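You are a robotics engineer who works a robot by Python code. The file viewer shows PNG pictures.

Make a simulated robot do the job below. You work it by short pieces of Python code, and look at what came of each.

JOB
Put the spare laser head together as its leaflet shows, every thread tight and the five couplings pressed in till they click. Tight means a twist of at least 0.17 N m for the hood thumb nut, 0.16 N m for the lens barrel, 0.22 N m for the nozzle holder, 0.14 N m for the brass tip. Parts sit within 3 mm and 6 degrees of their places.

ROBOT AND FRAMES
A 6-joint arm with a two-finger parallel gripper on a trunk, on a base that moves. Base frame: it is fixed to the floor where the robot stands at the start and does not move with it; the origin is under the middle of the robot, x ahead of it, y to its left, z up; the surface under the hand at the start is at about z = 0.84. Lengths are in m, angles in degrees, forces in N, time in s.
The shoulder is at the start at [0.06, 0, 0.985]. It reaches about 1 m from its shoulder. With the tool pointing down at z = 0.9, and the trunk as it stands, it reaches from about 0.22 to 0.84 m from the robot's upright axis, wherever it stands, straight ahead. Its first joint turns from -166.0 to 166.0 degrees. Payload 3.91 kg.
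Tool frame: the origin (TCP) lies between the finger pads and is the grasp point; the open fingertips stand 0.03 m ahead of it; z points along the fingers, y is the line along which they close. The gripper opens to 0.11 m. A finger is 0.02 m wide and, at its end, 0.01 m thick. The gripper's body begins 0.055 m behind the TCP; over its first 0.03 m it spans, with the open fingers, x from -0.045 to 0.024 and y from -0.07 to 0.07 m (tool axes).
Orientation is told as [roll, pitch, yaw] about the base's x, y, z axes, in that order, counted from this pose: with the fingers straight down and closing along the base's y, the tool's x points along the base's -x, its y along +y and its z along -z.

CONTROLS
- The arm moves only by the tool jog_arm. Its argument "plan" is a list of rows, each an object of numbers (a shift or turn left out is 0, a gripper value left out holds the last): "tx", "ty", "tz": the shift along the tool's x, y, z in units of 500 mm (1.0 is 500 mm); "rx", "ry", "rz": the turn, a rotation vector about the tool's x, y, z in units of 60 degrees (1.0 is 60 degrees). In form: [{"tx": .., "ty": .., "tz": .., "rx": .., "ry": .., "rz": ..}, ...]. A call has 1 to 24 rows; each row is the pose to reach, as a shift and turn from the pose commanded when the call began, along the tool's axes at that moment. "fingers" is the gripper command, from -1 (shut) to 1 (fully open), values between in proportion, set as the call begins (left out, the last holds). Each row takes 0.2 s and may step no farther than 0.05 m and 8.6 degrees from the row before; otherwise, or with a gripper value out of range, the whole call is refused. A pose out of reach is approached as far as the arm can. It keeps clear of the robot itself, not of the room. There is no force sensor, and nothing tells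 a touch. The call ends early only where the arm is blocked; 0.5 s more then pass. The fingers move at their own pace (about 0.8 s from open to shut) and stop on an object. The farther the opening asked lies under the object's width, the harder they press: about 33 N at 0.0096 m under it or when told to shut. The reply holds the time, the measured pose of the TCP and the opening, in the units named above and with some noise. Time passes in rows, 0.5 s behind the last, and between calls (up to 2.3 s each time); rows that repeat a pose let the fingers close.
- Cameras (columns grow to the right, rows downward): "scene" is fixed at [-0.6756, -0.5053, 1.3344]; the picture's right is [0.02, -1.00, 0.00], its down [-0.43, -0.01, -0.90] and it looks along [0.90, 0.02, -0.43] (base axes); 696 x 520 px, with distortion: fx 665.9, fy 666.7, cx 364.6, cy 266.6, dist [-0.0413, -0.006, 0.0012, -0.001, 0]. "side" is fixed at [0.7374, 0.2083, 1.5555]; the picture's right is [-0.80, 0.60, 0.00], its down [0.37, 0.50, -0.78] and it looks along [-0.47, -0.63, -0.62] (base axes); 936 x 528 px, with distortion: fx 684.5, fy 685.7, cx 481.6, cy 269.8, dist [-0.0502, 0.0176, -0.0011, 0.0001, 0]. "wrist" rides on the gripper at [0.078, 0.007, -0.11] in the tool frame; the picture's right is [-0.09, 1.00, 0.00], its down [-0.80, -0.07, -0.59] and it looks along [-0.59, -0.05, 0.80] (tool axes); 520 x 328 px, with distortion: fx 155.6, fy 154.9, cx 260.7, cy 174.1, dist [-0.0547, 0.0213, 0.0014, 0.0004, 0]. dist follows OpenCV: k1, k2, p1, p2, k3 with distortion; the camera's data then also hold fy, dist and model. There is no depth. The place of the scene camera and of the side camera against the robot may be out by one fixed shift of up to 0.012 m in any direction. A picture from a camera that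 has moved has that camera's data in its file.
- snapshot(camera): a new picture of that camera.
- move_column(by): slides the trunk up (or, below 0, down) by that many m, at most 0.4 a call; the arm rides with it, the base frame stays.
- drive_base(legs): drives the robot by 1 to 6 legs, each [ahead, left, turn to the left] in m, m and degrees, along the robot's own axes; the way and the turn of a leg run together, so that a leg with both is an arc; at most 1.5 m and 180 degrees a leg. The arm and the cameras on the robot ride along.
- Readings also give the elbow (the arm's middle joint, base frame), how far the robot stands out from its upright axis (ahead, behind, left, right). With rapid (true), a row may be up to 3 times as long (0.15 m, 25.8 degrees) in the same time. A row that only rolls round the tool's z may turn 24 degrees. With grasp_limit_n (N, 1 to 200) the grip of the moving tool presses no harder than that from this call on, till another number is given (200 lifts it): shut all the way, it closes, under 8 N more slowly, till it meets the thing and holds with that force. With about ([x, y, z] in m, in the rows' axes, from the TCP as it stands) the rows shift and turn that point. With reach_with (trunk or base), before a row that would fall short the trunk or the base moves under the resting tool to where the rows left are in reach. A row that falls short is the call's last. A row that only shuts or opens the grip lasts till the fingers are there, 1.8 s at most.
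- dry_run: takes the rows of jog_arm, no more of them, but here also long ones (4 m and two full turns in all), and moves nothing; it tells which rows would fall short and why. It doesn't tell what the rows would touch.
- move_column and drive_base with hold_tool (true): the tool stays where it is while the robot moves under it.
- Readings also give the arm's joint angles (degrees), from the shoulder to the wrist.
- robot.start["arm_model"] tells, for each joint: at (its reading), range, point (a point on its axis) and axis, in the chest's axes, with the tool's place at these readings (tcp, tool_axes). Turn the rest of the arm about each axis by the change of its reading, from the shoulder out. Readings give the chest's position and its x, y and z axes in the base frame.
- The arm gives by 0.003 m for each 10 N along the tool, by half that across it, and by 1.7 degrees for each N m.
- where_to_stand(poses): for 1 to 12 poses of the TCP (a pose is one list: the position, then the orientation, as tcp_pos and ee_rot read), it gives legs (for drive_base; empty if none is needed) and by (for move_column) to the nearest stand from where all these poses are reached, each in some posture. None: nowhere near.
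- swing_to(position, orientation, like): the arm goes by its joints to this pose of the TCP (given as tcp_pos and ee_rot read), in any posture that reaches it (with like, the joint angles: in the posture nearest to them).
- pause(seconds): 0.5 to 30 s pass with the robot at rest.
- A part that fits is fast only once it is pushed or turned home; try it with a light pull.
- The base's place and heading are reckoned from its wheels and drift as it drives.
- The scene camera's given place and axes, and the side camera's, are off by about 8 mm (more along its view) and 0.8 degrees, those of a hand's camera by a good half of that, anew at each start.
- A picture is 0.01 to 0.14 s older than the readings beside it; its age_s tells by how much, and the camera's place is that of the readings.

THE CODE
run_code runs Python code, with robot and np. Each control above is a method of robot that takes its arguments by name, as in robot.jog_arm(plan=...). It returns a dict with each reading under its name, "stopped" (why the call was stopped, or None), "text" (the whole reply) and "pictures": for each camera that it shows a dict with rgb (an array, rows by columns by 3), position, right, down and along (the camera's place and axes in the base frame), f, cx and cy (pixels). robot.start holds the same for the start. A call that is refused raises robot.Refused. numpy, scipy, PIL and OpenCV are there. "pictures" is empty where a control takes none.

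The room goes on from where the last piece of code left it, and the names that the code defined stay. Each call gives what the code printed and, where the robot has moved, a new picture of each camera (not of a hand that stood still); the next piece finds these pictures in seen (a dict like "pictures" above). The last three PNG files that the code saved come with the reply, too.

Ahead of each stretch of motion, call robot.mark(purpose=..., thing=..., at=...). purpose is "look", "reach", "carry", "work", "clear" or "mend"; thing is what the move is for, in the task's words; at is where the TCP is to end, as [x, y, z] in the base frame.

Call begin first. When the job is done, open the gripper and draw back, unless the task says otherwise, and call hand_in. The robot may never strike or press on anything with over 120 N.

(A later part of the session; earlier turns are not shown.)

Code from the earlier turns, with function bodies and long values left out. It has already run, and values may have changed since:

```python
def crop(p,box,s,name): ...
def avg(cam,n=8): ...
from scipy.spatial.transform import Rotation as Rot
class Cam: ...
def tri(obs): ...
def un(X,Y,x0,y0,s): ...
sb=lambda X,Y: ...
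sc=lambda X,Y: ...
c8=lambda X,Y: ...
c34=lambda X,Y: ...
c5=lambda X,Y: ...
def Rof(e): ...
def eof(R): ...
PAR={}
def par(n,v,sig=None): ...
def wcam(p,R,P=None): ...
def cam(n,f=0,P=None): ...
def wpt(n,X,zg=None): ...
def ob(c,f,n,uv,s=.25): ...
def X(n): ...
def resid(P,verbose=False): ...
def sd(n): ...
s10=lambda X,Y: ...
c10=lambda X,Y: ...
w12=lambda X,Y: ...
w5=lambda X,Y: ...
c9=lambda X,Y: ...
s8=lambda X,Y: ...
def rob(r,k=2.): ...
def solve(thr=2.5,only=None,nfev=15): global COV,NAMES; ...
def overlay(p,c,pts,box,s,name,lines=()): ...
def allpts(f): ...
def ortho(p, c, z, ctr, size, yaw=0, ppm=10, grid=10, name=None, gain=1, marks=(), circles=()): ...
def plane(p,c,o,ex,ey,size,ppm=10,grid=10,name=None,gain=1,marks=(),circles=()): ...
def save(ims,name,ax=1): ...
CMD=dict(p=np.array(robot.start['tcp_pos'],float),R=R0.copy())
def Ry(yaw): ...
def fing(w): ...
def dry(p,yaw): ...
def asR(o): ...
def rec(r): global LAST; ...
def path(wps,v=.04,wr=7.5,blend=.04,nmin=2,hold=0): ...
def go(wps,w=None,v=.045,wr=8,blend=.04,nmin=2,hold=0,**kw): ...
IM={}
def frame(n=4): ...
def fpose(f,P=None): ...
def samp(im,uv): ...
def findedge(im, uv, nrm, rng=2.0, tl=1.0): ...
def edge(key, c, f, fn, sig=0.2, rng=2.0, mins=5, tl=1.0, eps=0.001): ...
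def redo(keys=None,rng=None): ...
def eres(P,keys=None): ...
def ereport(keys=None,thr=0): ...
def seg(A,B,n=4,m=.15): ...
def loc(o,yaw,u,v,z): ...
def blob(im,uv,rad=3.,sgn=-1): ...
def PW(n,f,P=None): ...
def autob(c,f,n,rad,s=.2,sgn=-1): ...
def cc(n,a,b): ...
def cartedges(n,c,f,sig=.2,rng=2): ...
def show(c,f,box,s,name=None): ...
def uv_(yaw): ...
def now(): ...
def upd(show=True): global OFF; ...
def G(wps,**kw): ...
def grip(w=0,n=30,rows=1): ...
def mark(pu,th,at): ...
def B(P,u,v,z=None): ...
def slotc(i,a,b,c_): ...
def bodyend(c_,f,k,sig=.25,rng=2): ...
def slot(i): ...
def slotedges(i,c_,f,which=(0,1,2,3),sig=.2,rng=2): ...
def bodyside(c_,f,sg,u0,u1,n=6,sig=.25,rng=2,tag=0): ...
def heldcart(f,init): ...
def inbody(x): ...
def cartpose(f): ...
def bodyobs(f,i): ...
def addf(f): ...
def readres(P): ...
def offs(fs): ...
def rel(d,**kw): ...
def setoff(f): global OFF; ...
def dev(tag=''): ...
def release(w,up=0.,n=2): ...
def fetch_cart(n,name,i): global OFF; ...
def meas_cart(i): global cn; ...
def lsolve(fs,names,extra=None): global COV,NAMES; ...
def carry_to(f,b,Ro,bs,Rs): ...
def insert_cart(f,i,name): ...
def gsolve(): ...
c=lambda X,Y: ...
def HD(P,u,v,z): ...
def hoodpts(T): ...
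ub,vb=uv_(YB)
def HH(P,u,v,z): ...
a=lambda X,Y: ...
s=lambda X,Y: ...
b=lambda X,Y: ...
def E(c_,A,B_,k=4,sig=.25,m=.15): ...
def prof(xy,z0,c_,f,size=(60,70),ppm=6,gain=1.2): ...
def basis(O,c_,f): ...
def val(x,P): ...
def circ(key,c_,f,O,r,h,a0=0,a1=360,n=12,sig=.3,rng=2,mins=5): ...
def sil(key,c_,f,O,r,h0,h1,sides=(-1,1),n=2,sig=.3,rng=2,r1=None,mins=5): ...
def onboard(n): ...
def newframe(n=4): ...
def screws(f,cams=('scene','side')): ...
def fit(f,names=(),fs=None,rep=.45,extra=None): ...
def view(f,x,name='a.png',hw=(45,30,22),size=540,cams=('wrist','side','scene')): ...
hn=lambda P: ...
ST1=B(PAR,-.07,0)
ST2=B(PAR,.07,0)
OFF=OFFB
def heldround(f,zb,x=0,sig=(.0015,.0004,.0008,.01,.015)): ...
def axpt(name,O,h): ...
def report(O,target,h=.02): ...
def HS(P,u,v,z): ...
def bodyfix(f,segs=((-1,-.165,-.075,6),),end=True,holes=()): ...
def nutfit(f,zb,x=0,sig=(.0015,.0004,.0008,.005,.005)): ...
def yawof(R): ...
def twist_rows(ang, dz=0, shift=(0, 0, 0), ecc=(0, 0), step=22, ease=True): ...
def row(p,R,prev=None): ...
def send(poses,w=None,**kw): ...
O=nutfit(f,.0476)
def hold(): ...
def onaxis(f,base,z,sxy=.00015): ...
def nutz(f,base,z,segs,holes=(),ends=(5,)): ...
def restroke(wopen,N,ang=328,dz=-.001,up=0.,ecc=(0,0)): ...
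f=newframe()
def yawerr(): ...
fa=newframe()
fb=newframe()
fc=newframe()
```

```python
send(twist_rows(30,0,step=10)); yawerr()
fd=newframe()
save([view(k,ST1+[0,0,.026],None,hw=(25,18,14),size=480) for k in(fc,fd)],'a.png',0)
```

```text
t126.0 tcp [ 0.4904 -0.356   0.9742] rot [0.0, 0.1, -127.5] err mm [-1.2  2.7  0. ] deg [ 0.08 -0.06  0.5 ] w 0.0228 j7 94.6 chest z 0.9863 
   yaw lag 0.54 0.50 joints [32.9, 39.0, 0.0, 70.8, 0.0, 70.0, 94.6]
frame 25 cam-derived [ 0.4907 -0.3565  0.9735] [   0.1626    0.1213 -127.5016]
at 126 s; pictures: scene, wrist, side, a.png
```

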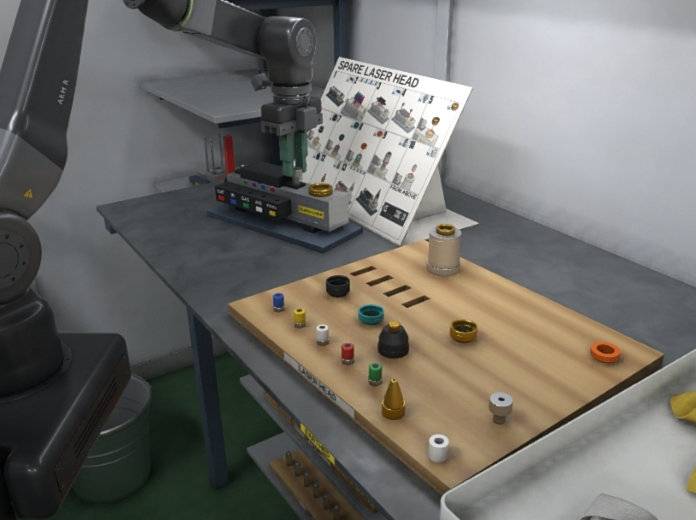

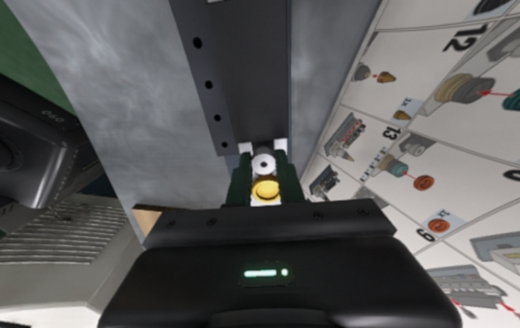

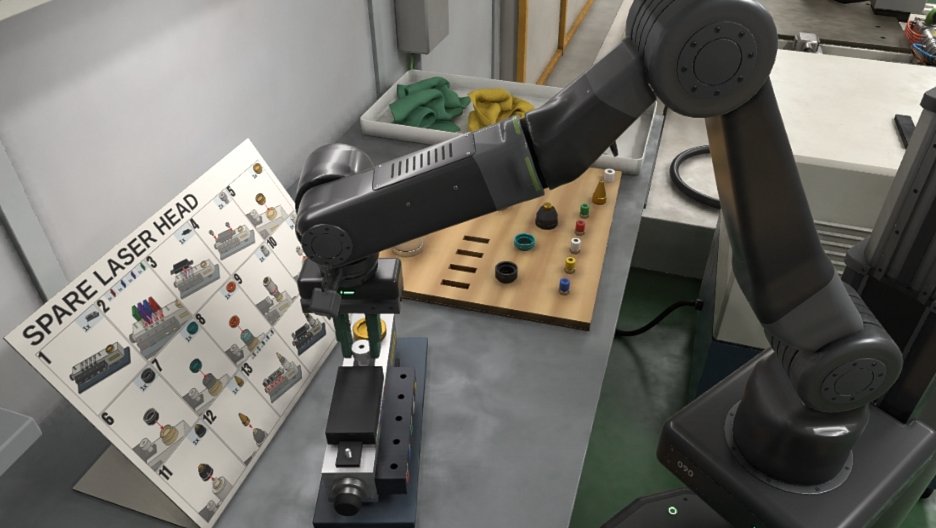

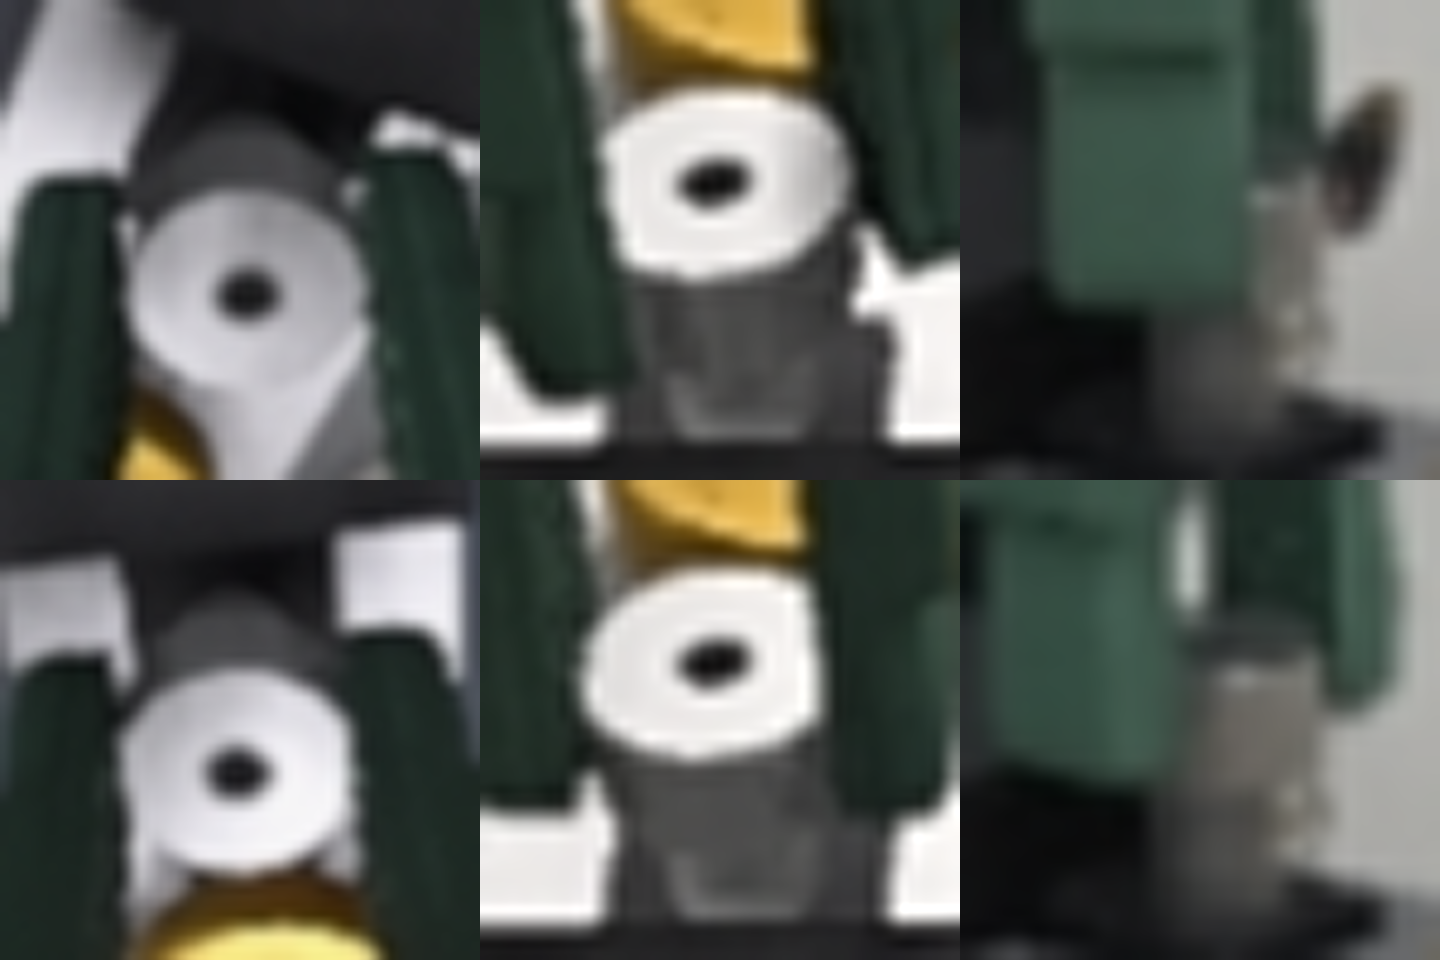

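```python
for i in range(4):
    send(twist_rows(7,0,step=7,ease=False),0,grasp_limit_n=200); yawerr()
fe=newframe()
save([view(k,ST1+[0,0,.026],None,hw=(25,18,14),size=480) for k in(fd,fe)],'a.png',0)
```

```text
t126.6 tcp [ 0.4903 -0.3563  0.9742] rot [0.1, 0.1, -134.4] err mm [-1.3  2.4  0. ] deg [ 0.   -0.14  0.6 ] w 0.0232 j7 101.4 chest z 0.9863 
   yaw lag 0.70 0.60 joints [32.9, 39.0, 0.0, 70.9, 0.0, 69.8, 101.4]
t127.3 tcp [ 0.4909 -0.3579  0.9731] rot [0.1, -0.1, -141.6] err mm [-0.7  0.8 -1.1] deg [-0.14  0.02  0.4 ] w 0.0237 j7 108.9 chest z 0.9863 
   yaw lag 0.33 0.40 joints [32.8, 39.0, 0.0, 70.8, -0.3, 70.0, 108.9]
t127.8 tcp [ 0.4929 -0.3571  0.9754] rot [0.2, -0.2, -148.6] err mm [1.3 1.6 1.2] deg [-0.27  0.07  0.4 ] w 0.0242 j7 115.8 chest z 0.9862 
   yaw lag 0.60 0.40 joints [32.7, 39.0, 0.0, 70.8, -0.3, 70.0, 115.8]
t128.3 tcp [ 0.4927 -0.3569  0.9746] rot [0.1, -0.2, -155.8] err mm [1.1 1.8 0.4] deg [-0.17  0.14  0.2 ] w 0.0239 j7 123.1 chest z 0.9863 
   yaw lag 0.19 0.20 joints [32.8, 39.0, 0.0, 70.8, -0.3, 69.9, 123.1]
frame 26 cam-derived [ 0.4901 -0.357   0.9739] [   0.3176   -0.1439 -155.8549]
at 128 s; pictures: scene, wrist, side, a.png
```

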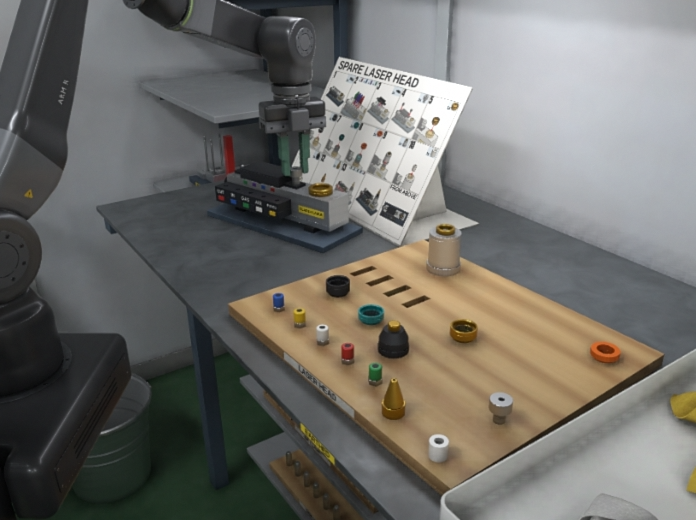

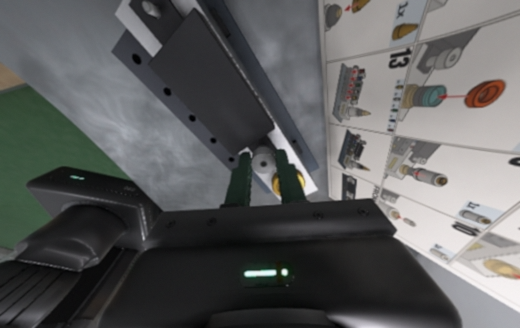

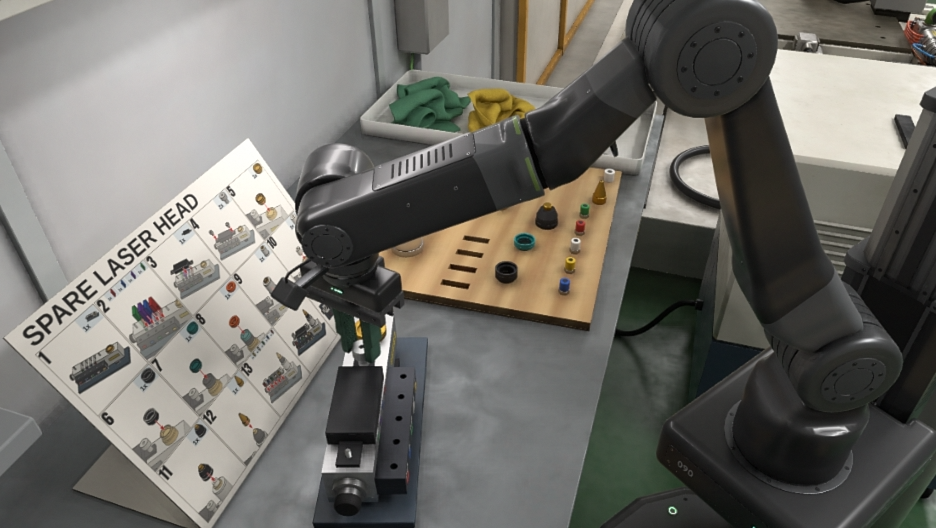

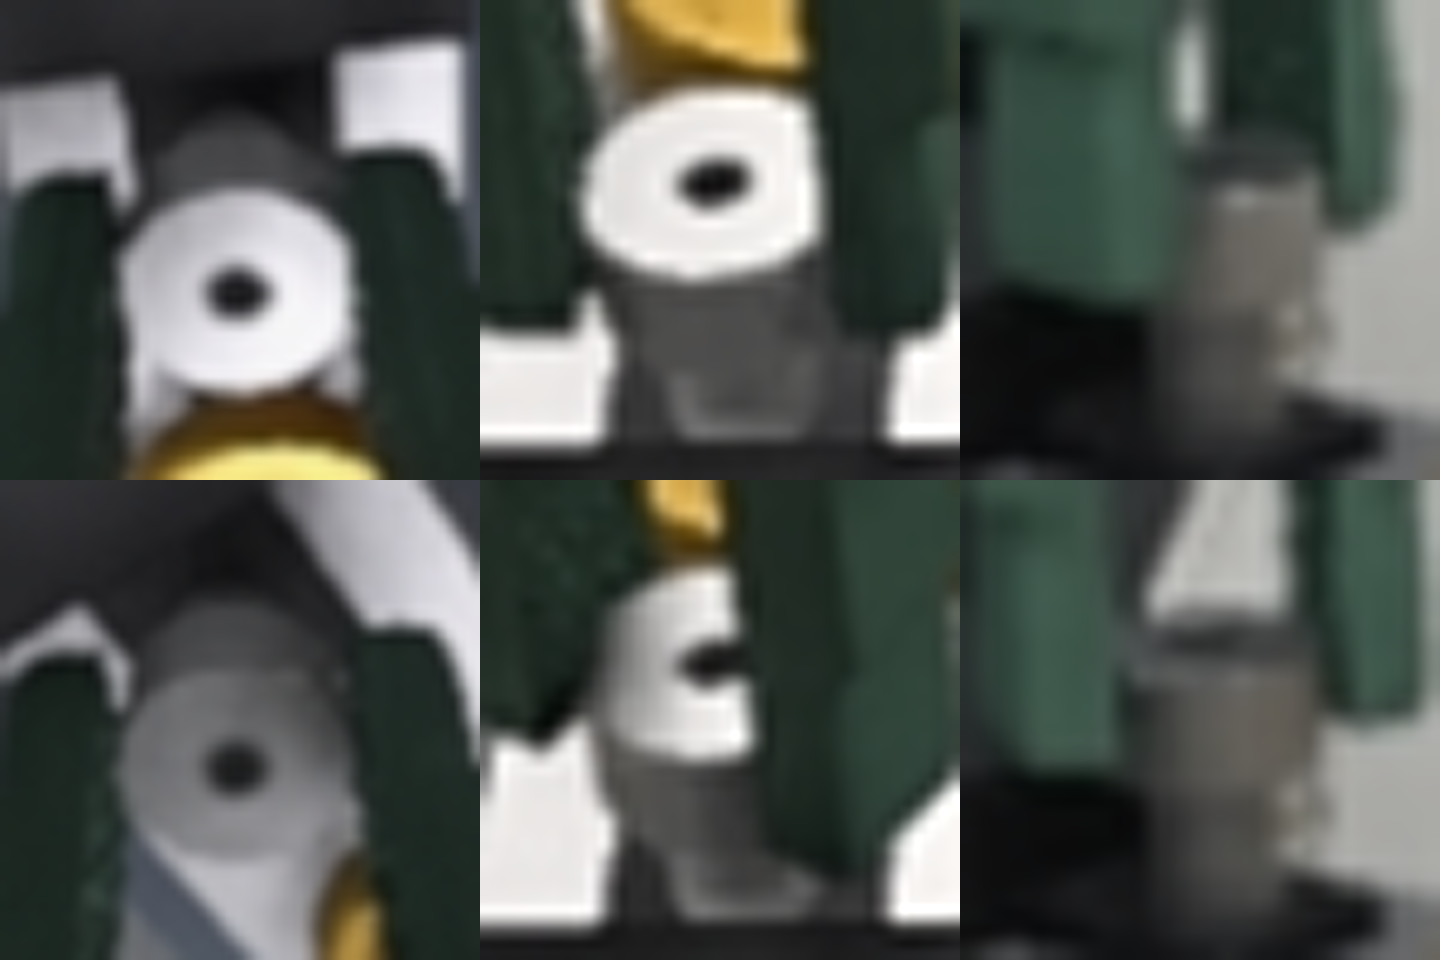

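```python
def cyaw():
    j=LAST['joint angles']; y=yawof(CMD['R']); return y+360*np.round((-(j[0]+j[6])-y)/360)
def path(wps,v=.045,wr=14,blend=.03,nmin=2,hold=0):
    P=[CMD['p']]+[np.array(w[0],float) for w in wps]; Y=[cyaw()]+[w[1] for w in wps]
    n=len(wps); Ls=[np.linalg.norm(P[i+1]-P[i]) for i in range(n)]
    Y=[Y[i] if Y[i] is not None else None for i in range(n+1)]
    cl=np.r_[0,np.cumsum(Ls)]+np.arange(n+1)*1e-9; kn=[i for i in range(n+1) if Y[i] is not None]
    Y=np.interp(cl,cl[kn],[Y[i] for i in kn])
    pts=[]; ts=np.linspace(0,n,200*n+1)
    lin=lambda t:(lambda i:P[i]+(P[i+1]-P[i])*(t-i))(min(int(t),n-1))
    for t in ts:
        x=lin(t); k=int(round(t))
        if 0<k<n and min(Ls[k-1],Ls[k])>1e-6:
            b=min(blend,Ls[k-1]*.45,Ls[k]*.45); ta,tb=k-b/Ls[k-1],k+b/Ls[k]
            if ta<t<tb:
                s=.5*(t-ta)/(k-ta) if t<k else .5+.5*(t-k)/(tb-k)
                x=(1-s)**2*lin(ta)+2*s*(1-s)*P[k]+s*s*lin(tb)
        pts.append(x)
    pts=np.array(pts); ys=np.interp(ts,np.arange(n+1),Y)
    ds=np.maximum(np.linalg.norm(np.diff(pts,axis=0),axis=1)/v,np.abs(np.diff(ys))/wr)+1e-9
    S=np.r_[0,np.cumsum(ds)]
    N=max(nmin,int(np.ceil(S[-1]))+2 if S[-1]>2 else int(np.ceil(S[-1]*1.3)))
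    wt=np.ones(N)
    if N>=5: wt[0]=.45;wt[-1]=.2;wt[-2]=.6;wt[1]=.85
    elif N>=3: wt[-1]=.5
    out=[(np.array([np.interp(s,S,pts[:,k]) for k in range(3)]),Ry(np.interp(s,S,ys))) for s in np.cumsum(wt)/wt.sum()*S[-1]]
    return out+[out[-1]]*hold
def go(wps,w=None,v=.048,wr=14,blend=.03,nmin=2,hold=0,pre=[],**kw):
    ps=pre+path(wps,v,wr,blend,nmin,hold)
    while ps:
        r=send(ps[:24],w,**kw); ps=ps[24:]
        if r['stopped']: break
    return r
def rel(d,**kw): return go([(CMD['p']+np.array(d),cyaw())],**kw)
OFFP=np.array([-.7,.5,1.0])*1e-3
def leave_to(t,yaw,w,zup,thing,at,zin=None,off=None):
    # open, rise, travel and come down to t in one flowing move
    global OFF
    OFF=OFFP if off is None else off; p0=CMD['p']; zin=t[2]+.045 if zin is None else zin
    mark('reach',thing,at)
    go([(np.r_[p0[:2],zup],cyaw()),(np.r_[t[:2]-OFF[:2],zin],yaw),(t-OFF,yaw)],w=w,pre=hold()); dev()
t=X('nut2')+[0,0,.038]
leave_to(t,0,.042,1.015,'hood thumb nut',t-[0,0,.018])
f=newframe(); screws(f); O=onboard('nut2')
circ('top','wrist',f,O,.0124,hn,rng=2.5); print(autob('wrist',f,'nut2',5,.2))
fit(f); view(f,X('nut2'),hw=(50,40,40))
u0=cam('side').proj(ST1+[0,0,.0345])
for k in(24,25,f): print(k,blob(IM[k]['side']['rgb'],u0,4.))
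print([cam('side').proj(ST1+[0,0,.0283+z]) for z in(.005,.006,.007)])
save([view(f,ST1+[0,0,.02],None,hw=(25,25,18),size=600,cams=('side','scene'))],'b.png')
```

```text
Traceback (most recent call last):
  File "code46", line 44, in <module>
    leave_to(t,0,.042,1.015,'hood thumb nut',t-[0,0,.018])
    ~~~~~~~~^^^^^^^^^^^^^^^^^^^^^^^^^^^^^^^^^^^^^^^^^^^^^^
  File "code46", line 42, in leave_to
    go([(np.r_[p0[:2],zup],cyaw()),(np.r_[t[:2]-OFF[:2],zin],yaw),(t-OFF,yaw)],w=w,pre=hold()); dev()
    ~~^^^^^^^^^^^^^^^^^^^^^^^^^^^^^^^^^^^^^^^^^^^^^^^^^^^^^^^^^^^^^^^^^^^^^^^^^^^^^^^^^^^^^^^^
  File "code46", line 32, in go
    r=send(ps[:24],w,**kw); ps=ps[24:]
  File "code37", line 23, in send
    r=robot.jog_arm(plan=plan,**kw)
Refused: row 4 steps farther than a row can; nothing moved
at 128 s; pictures: scene, wrist, side
```

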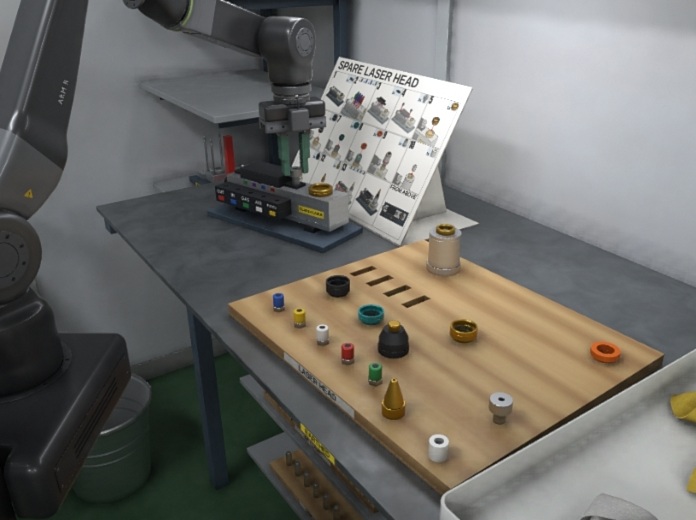

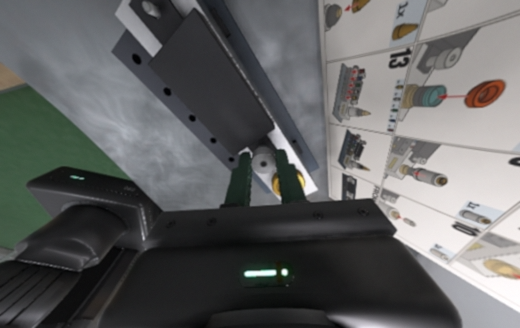

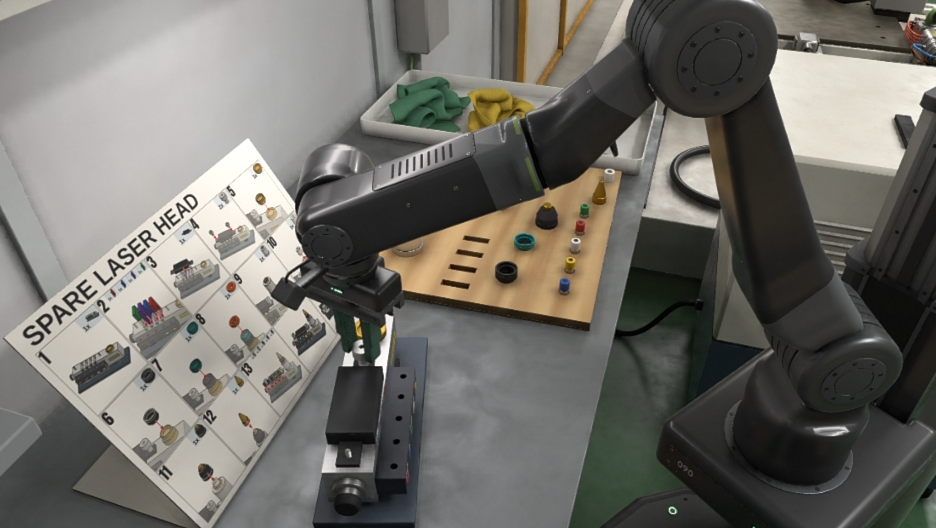

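```python
def go(wps,w=None,v=.048,wr=8.4,blend=.03,nmin=2,hold=0,pre=[],**kw):
    ps=pre+path(wps,v,wr,blend,nmin,hold)
    while ps:
        r=send(ps[:24],w,**kw); ps=ps[24:]
        if r['stopped']: break
    return r
def leave_to(t,yaw,w,zup,thing,at,zin=None,off=None,pre=True):
    global OFF
    OFF=OFFP if off is None else off; p0=CMD['p']; zin=t[2]+.045 if zin is None else zin
    mark('reach',thing,at)
    go([(np.r_[p0[:2],zup],cyaw()),(np.r_[t[:2]-OFF[:2],zin],None),(t-OFF,yaw)],w=w,pre=hold() if pre else []); dev()
t=X('nut2')+[0,0,.038]
leave_to(t,-20,.042,1.02,'hood thumb nut',t-[0,0,.018],zin=.98)
f=newframe(); screws(f); O=onboard('nut2')
circ('top','wrist',f,O,.0124,hn,rng=2.5); print(autob('wrist',f,'nut2',5,.2))
fit(f); view(f,X('nut2'),hw=(50,40,40))
u0=cam('side').proj(ST1+[0,0,.0345])
for k in(24,25,f): print(k,blob(IM[k]['side']['rgb'],u0,4.))
print([cam('side').proj(ST1+[0,0,.0283+z]) for z in(.005,.006,.007)])
save([view(f,ST1+[0,0,.02],None,hw=(25,25,18),size=600,cams=('side','scene'))],'b.png')
```

```text
t134.0 tcp [-0.1038 -0.6401  0.9235] rot [0.4, -0.1, -19.8] err mm [-0.4  1.   0.5] deg [ 0.34 -0.23  0.2 ] w 0.0418 j7 -78.9 chest z 0.9858 
    dev mm [ 0.12  0.77 -1.2 ]
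frame 27 cam-derived [-0.1035 -0.6398  0.9218] [  0.4216  -0.0051 -19.8269]
[-0.17 -0.78]
27 true-cmd [0.1  0.92 0.49] true-read [ 0.53 -0.12 -0.05] rot [ 0.31 -0.19  0.22]
24 [361.1219 346.2492]
25 [361.1462 346.2477]
27 [361.1438 346.2567]
[array([361.3025, 347.247 ]), array([361.2127, 346.6642]), array([361.1228, 346.0806])]
at 134 s; pictures: scene, wrist, side, a.png, b.png
```

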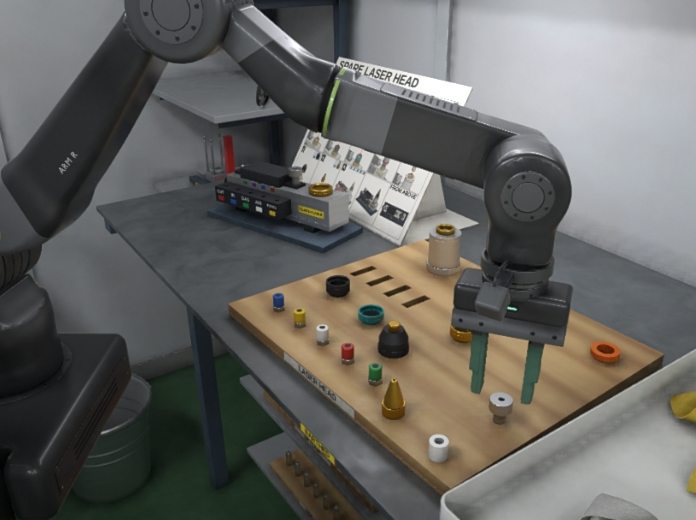

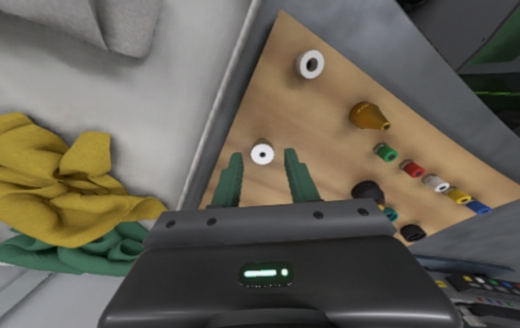

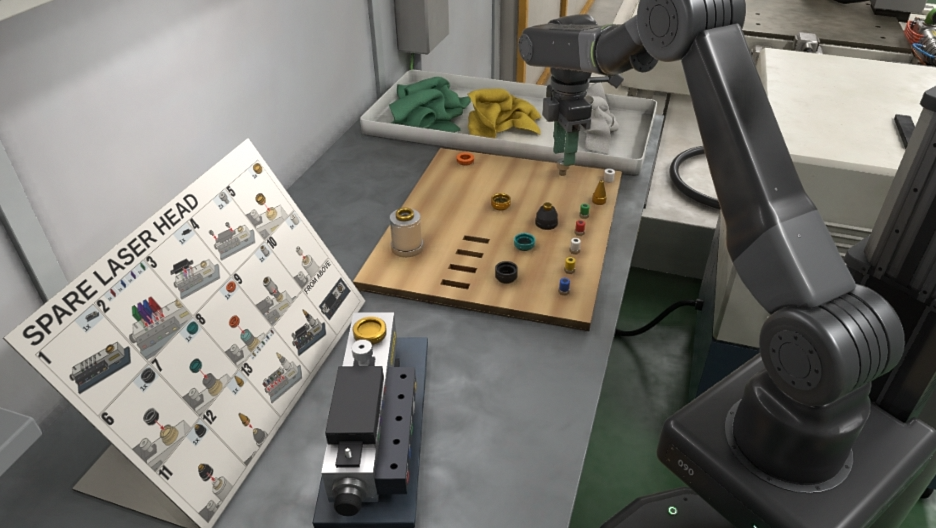

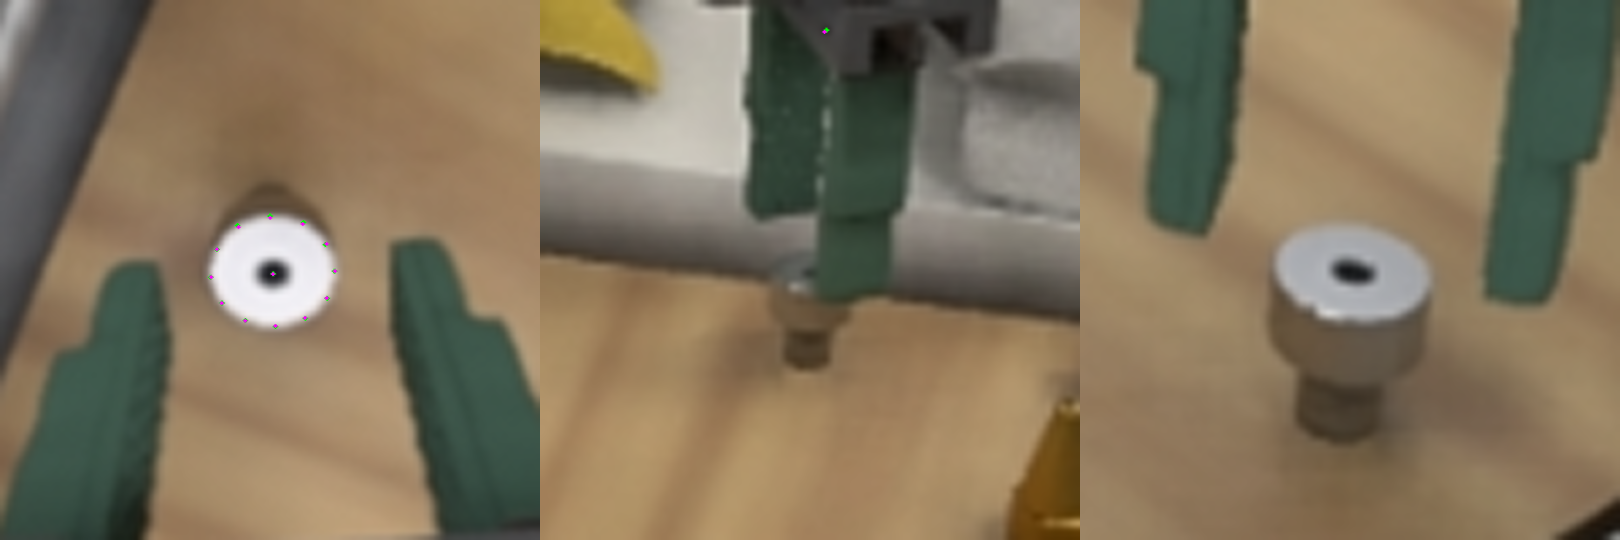

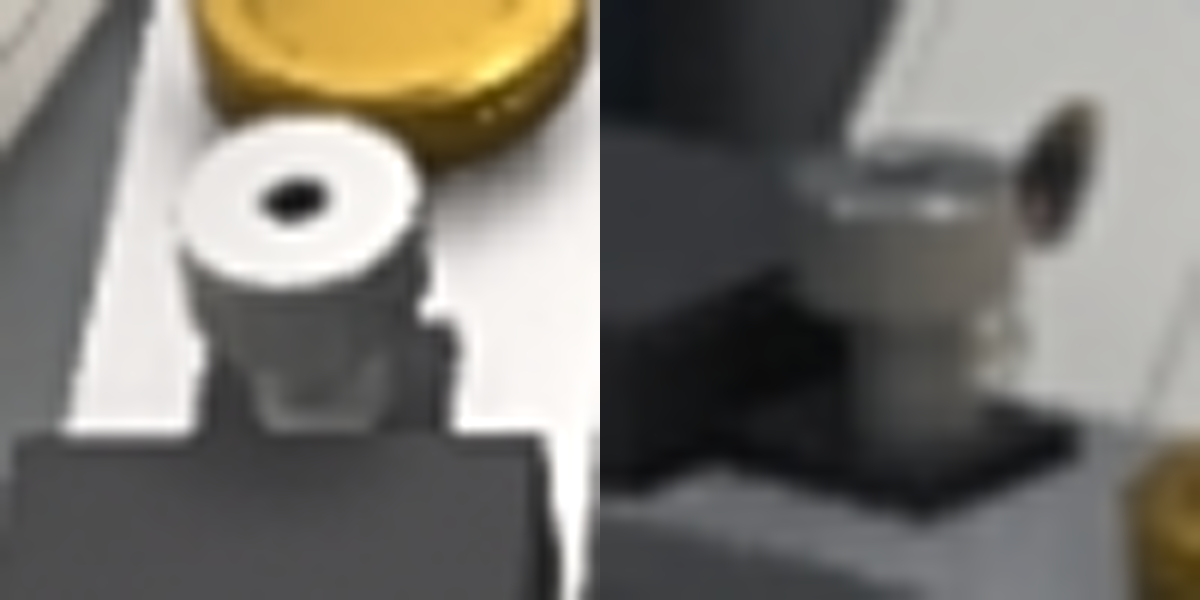

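```python
setoff(27)
t=X('nut2')+[0,0,.03-.0095]
G([(t,-20)],v=.01); dev(); grip(0,20); dev()
fg=newframe(2); screws(fg); fit(fg); zb_=(fpose(fg)[1].T@(onboard('nut2')(PAR)[0]-fpose(fg)[0])); print('grasp',zb_)
p0=CMD['p'].copy(); OFF=np.array([-1.3,.6,1.])*1e-3
t=ST2+[0,0,.016+.004+zb_[2]]
mark('carry','hood thumb nut',t-[0,0,.01])
go([(p0+[0,0,.03],-20),(np.r_[p0[:2],1.0]+[.05,.03,0],None),(np.r_[t[:2],1.025]-OFF,None),(t-OFF,138)],blend=.03); dev()
f=newframe()
O=nutfit(f,zb_[2]); 
bodyfix(f,((-1,-.165,-.075,6),(-1,.055,.085,3)),True); bodyend('wrist',f,4,rng=2.5)
fit(f,['hr%d'%f]); print(PAR['hr%d'%f],sd('f%d'%f)); report(O,ST2+[0,0,.016]); view(f,ST2+[0,0,.02],hw=(60,25,18));
```

```text
OFF [0.1012 0.9201 0.4905]
t135.0 tcp [-0.1047 -0.6403  0.9066] rot [0.4, -0.1, -19.8] err mm [-0.5  1.3  0.6] deg [ 0.34 -0.23  0.2 ] w 0.0418 j7 -79.0 chest z 0.9858 
    dev mm [-0.93  0.89 -0.05]
t136.4 tcp [-0.1041 -0.6407  0.9072] rot [0.0, 0.0, -19.8] err mm [0.1 0.9 1.2] deg [0.  0.  0.2] w 0.0242 j7 -78.8 chest z 0.9858 
    dev mm [0.05 0.49 0.66]
frame 28 cam-derived [-0.1033 -0.6398  0.9068] [  0.1425   0.1449 -19.7958]
28 true-cmd [0.71 1.21 1.69] true-read [0.64 0.35 0.46] rot [0.06 0.07 0.23]
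grasp [ 0.0004 -0.0005  0.05  ]
t141.9 tcp [ 0.5727 -0.2437  0.9876] rot [0.3, -0.2, 137.9] err mm [-1.2  2.4  0.1] deg [-0.09  0.35 -0.1 ] w 0.0242 j7 -156.7 chest z 0.984 
    dev mm [-0.2   1.7  -0.66]
frame 29 cam-derived [ 0.5717 -0.2436  0.9878] [  0.3009  -0.2706 137.9135]
29 true-cmd [-1.25  2.   -0.3 ] true-read [-0.01 -0.45 -0.39] rot [ 0.01  0.33 -0.07]
[ 0.0005 -0.0001  0.05   -0.0008 -0.0002] [0.0002 0.0002 0.0002 0.0009 0.0009 0.0007]
bottom [1.0532 0.5518 2.702 ] tilt deg (u,v) [ 0.24 -0.29]
at 142 s; pictures: scene, wrist, side, a.png
```

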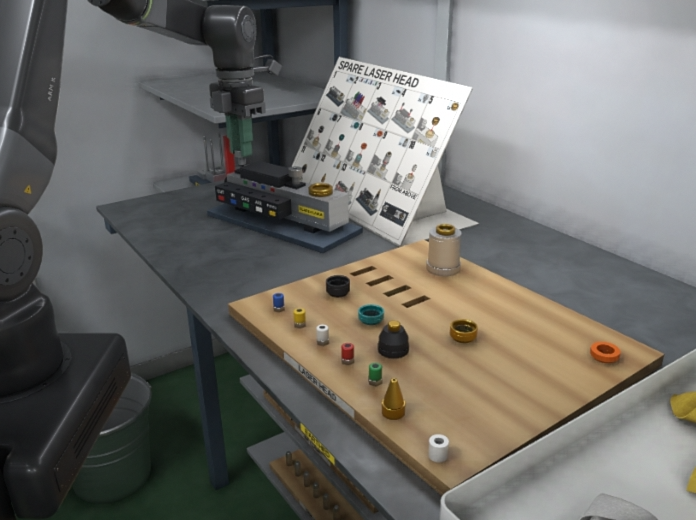

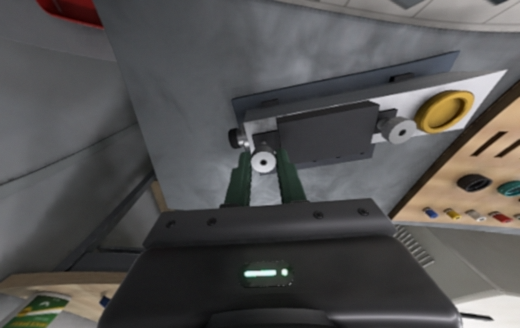

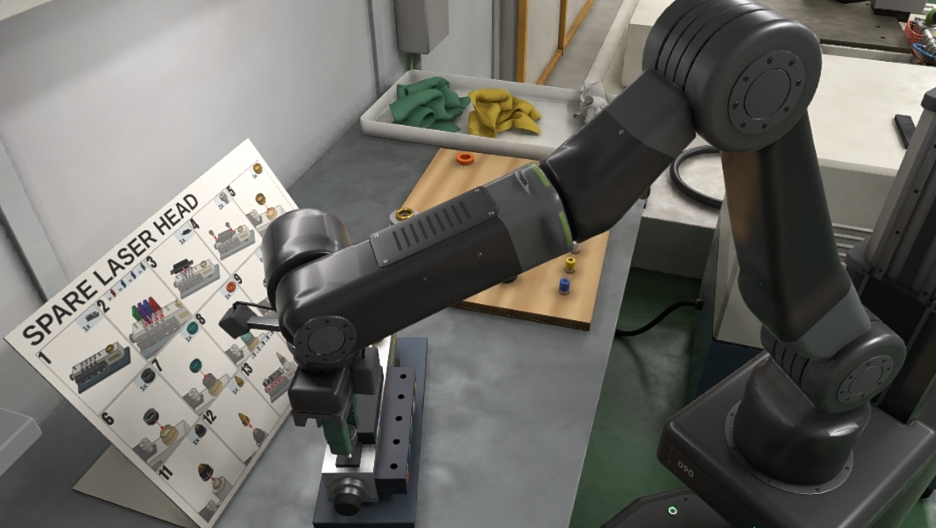

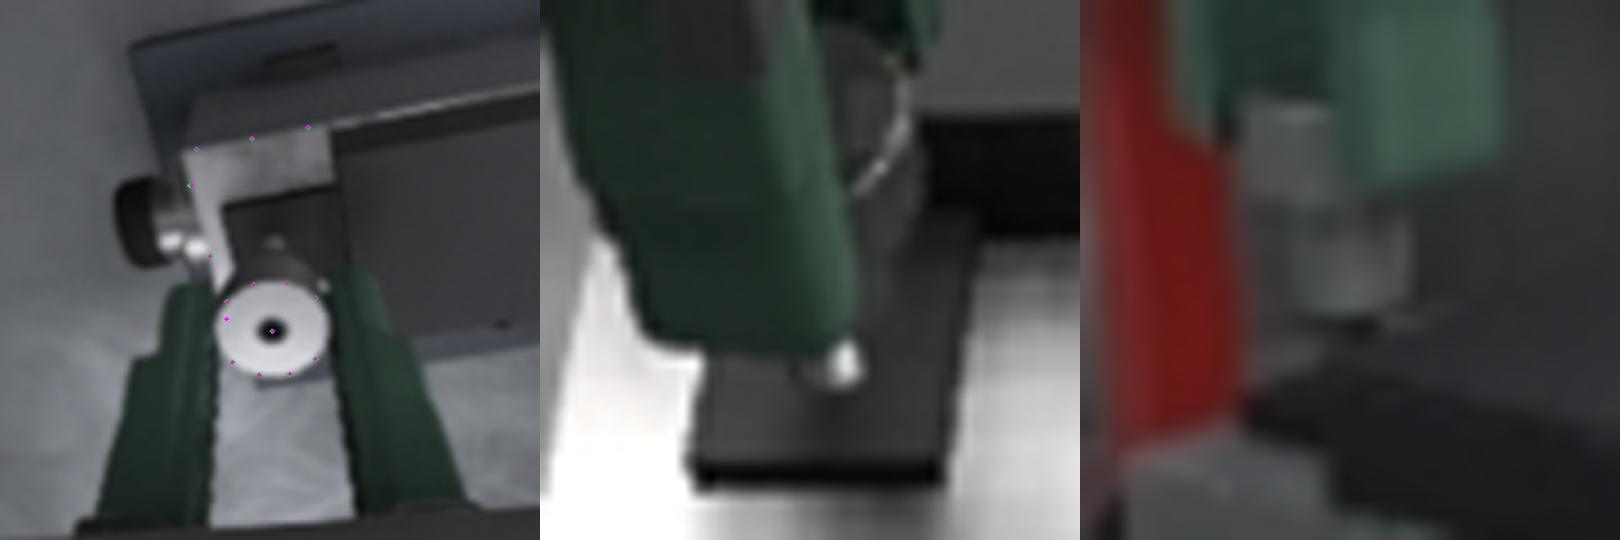

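```python
setoff(29)
c0=CMD['p']-ub*.00105-vb*.00055+[0,0,-.0027]; Rc=CMD['R']   # bottom at 16 mm
send([(c0+[0,0,z],Rc) for z in(.0015,-.001,-.004)]); dev()
mark('work','hood thumb nut',ST2+[0,0,.056])
send(twist_rows(323,-.0028,ecc=(.0005,0),step=23)); dev(); yawerr()
f=newframe()
nutz(f,ST2,.01,((-1,-.165,-.085,6),(-1,.055,.085,3)),ends=(4,))
view(f,ST2+[0,0,.02],hw=(60,25,18));
```

```text
OFF [-1.2462  1.9955 -0.2974]
t142.9 tcp [ 0.5732 -0.2454  0.9826] rot [0.2, -0.3, 137.9] err mm [-0.6  1.9  1.8] deg [ 0.05  0.36 -0.1 ] w 0.0242 j7 -156.9 chest z 0.984 
    dev mm [ 1.47 -0.22  1.91]
t146.7 tcp [ 0.573  -0.2444  0.9791] rot [-0.1, -0.1, 174.8] err mm [-0.6  3.2  1.1] deg [ 0.11  0.09 -0.2 ] w 0.0237 j7 166.3 chest z 0.984 
    dev mm [1.53 1.03 1.19]
   yaw lag -0.09 -0.20 joints [18.9, 40.1, 0.0, 68.3, -0.1, 71.7, 166.3]
frame 30 cam-derived [ 0.5742 -0.2447  0.9785] [  0.0185  -0.0324 174.8685]
30 true-cmd [-1.08  2.17  1.25] true-read [-0.45 -1.03  0.16] rot [ 0.07  0.09 -0.2 ]
nut bottom over body top, mm [ 0.0102  0.108  10.593 ] [0.1488 0.126  0.4532] in tool [0.0002 0.     0.0502]
at 147 s; pictures: scene, wrist, side, a.png
```

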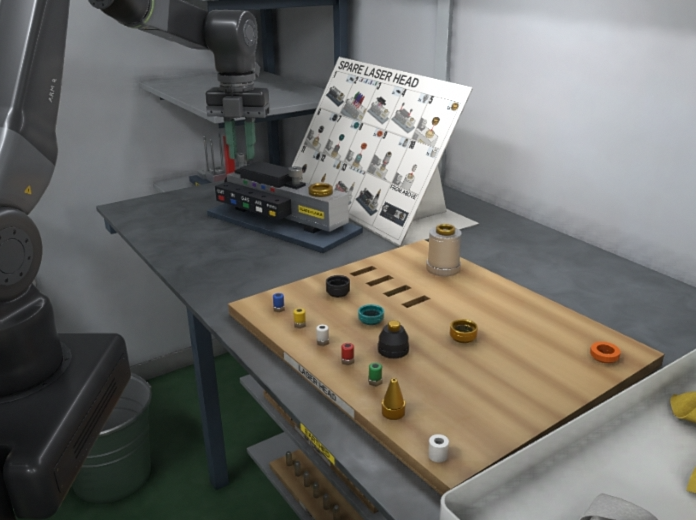

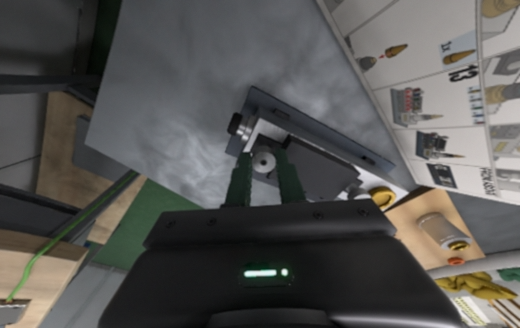

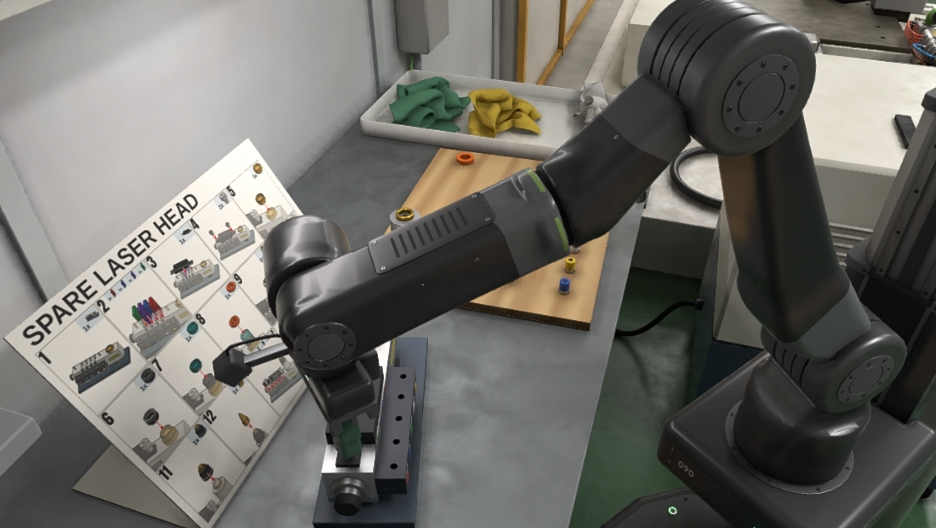

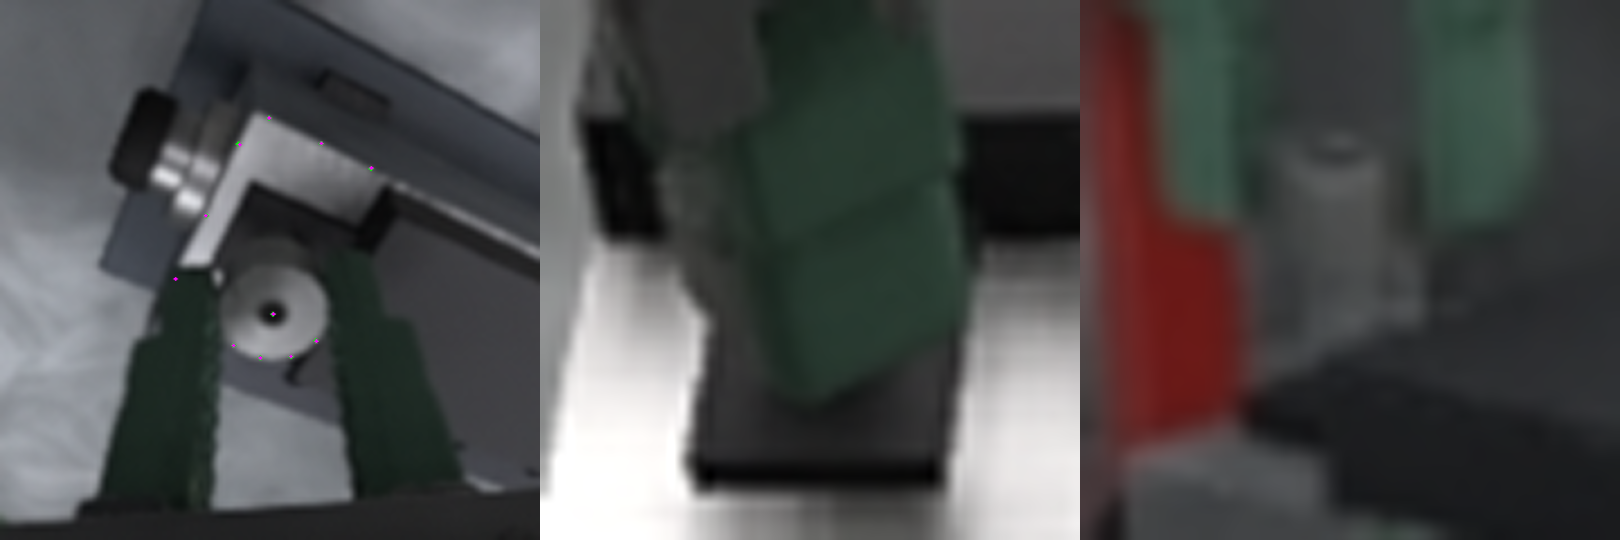

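```python
for i in range(4):
    restroke(.036,25,dz=-.0009,up=-.0002); yawerr()
f=newframe()
nutz(f,ST2,.007,((-1,-.165,-.085,6),(-1,.055,.085,3)),ends=(4,))
view(f,ST2+[0,0,.02],hw=(60,25,18));
```

```text
t150.7 tcp [ 0.5729 -0.2465  0.979 ] rot [-0.1, -0.1, 143.4] err mm [-0.7  1.1  1.2] deg [0.14 0.02 0.4 ] w 0.0364 j7 -162.4 chest z 0.984 
t155.1 tcp [ 0.573  -0.2456  0.977 ] rot [-0.3, 0.3, 175.1] err mm [-0.6  2.   0.1] deg [ 0.27 -0.32  0.1 ] w 0.024 j7 165.8 chest z 0.984 
    dev mm [0.62 0.9  0.09]
   yaw lag 0.12 0.10 joints [19.1, 40.1, 0.0, 68.7, 0.3, 71.1, 165.8]
t159.0 tcp [ 0.5737 -0.2462  0.9784] rot [0.1, 0.1, 143.2] err mm [0.1 1.4 1.7] deg [-0.14 -0.02  0.2 ] w 0.036 j7 -162.1 chest z 0.984 
t163.4 tcp [ 0.5729 -0.2453  0.9774] rot [-0.3, 0.0, 174.9] err mm [-0.7  2.3  1.6] deg [ 0.3  -0.03 -0.1 ] w 0.0228 j7 165.9 chest z 0.984 
    dev mm [0.92 1.4  1.32]
   yaw lag -0.08 -0.10 joints [19.1, 40.1, 0.0, 68.6, 0.3, 71.3, 165.9]
t167.5 tcp [ 0.5723 -0.2472  0.976 ] rot [0.0, -0.1, 143.1] err mm [-1.3  0.4  0.4] deg [0.06 0.08 0.1 ] w 0.0364 j7 -162.2 chest z 0.984 
t172.0 tcp [ 0.5741 -0.2456  0.976 ] rot [-0.2, 0.5, 174.7] err mm [0.5 2.  1.3] deg [ 0.15 -0.52 -0.3 ] w 0.0228 j7 166.1 chest z 0.9853 
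    dev mm [1.62 1.07 1.05]
   yaw lag -0.25 -0.30 joints [19.0, 40.0, 0.0, 69.0, 0.3, 70.5, 166.1]
t176.2 tcp [ 0.573 -0.247  0.976] rot [0.0, -0.2, 142.7] err mm [-0.6  0.6  1.5] deg [ 0.12  0.16 -0.3 ] w 0.0357 j7 -161.9 chest z 0.985 
t180.6 tcp [ 0.5721 -0.2445  0.9737] rot [-0.2, -0.2, 175.1] err mm [-1.5  3.1  0.1] deg [0.22 0.18 0.1 ] w 0.0229 j7 166.0 chest z 0.985 
    dev mm [0.05 1.54 0.53]
   yaw lag 0.05 0.10 joints [19.0, 40.4, 0.0, 68.7, 0.1, 71.2, 166.0]
frame 31 cam-derived [ 0.5722 -0.2436  0.9737] [ -0.0067  -0.3033 175.0008]
31 true-cmd [-1.56  2.15  0.26] true-read [-0.03 -0.95  0.16] rot [0.15 0.27 0.04]
nut bottom over body top, mm [0.0052 0.0737 7.3207] [0.1488 0.1256 0.4439] in tool [0.0008 0.0001 0.0481]
at 181 s; pictures: scene, wrist, side, a.png
```

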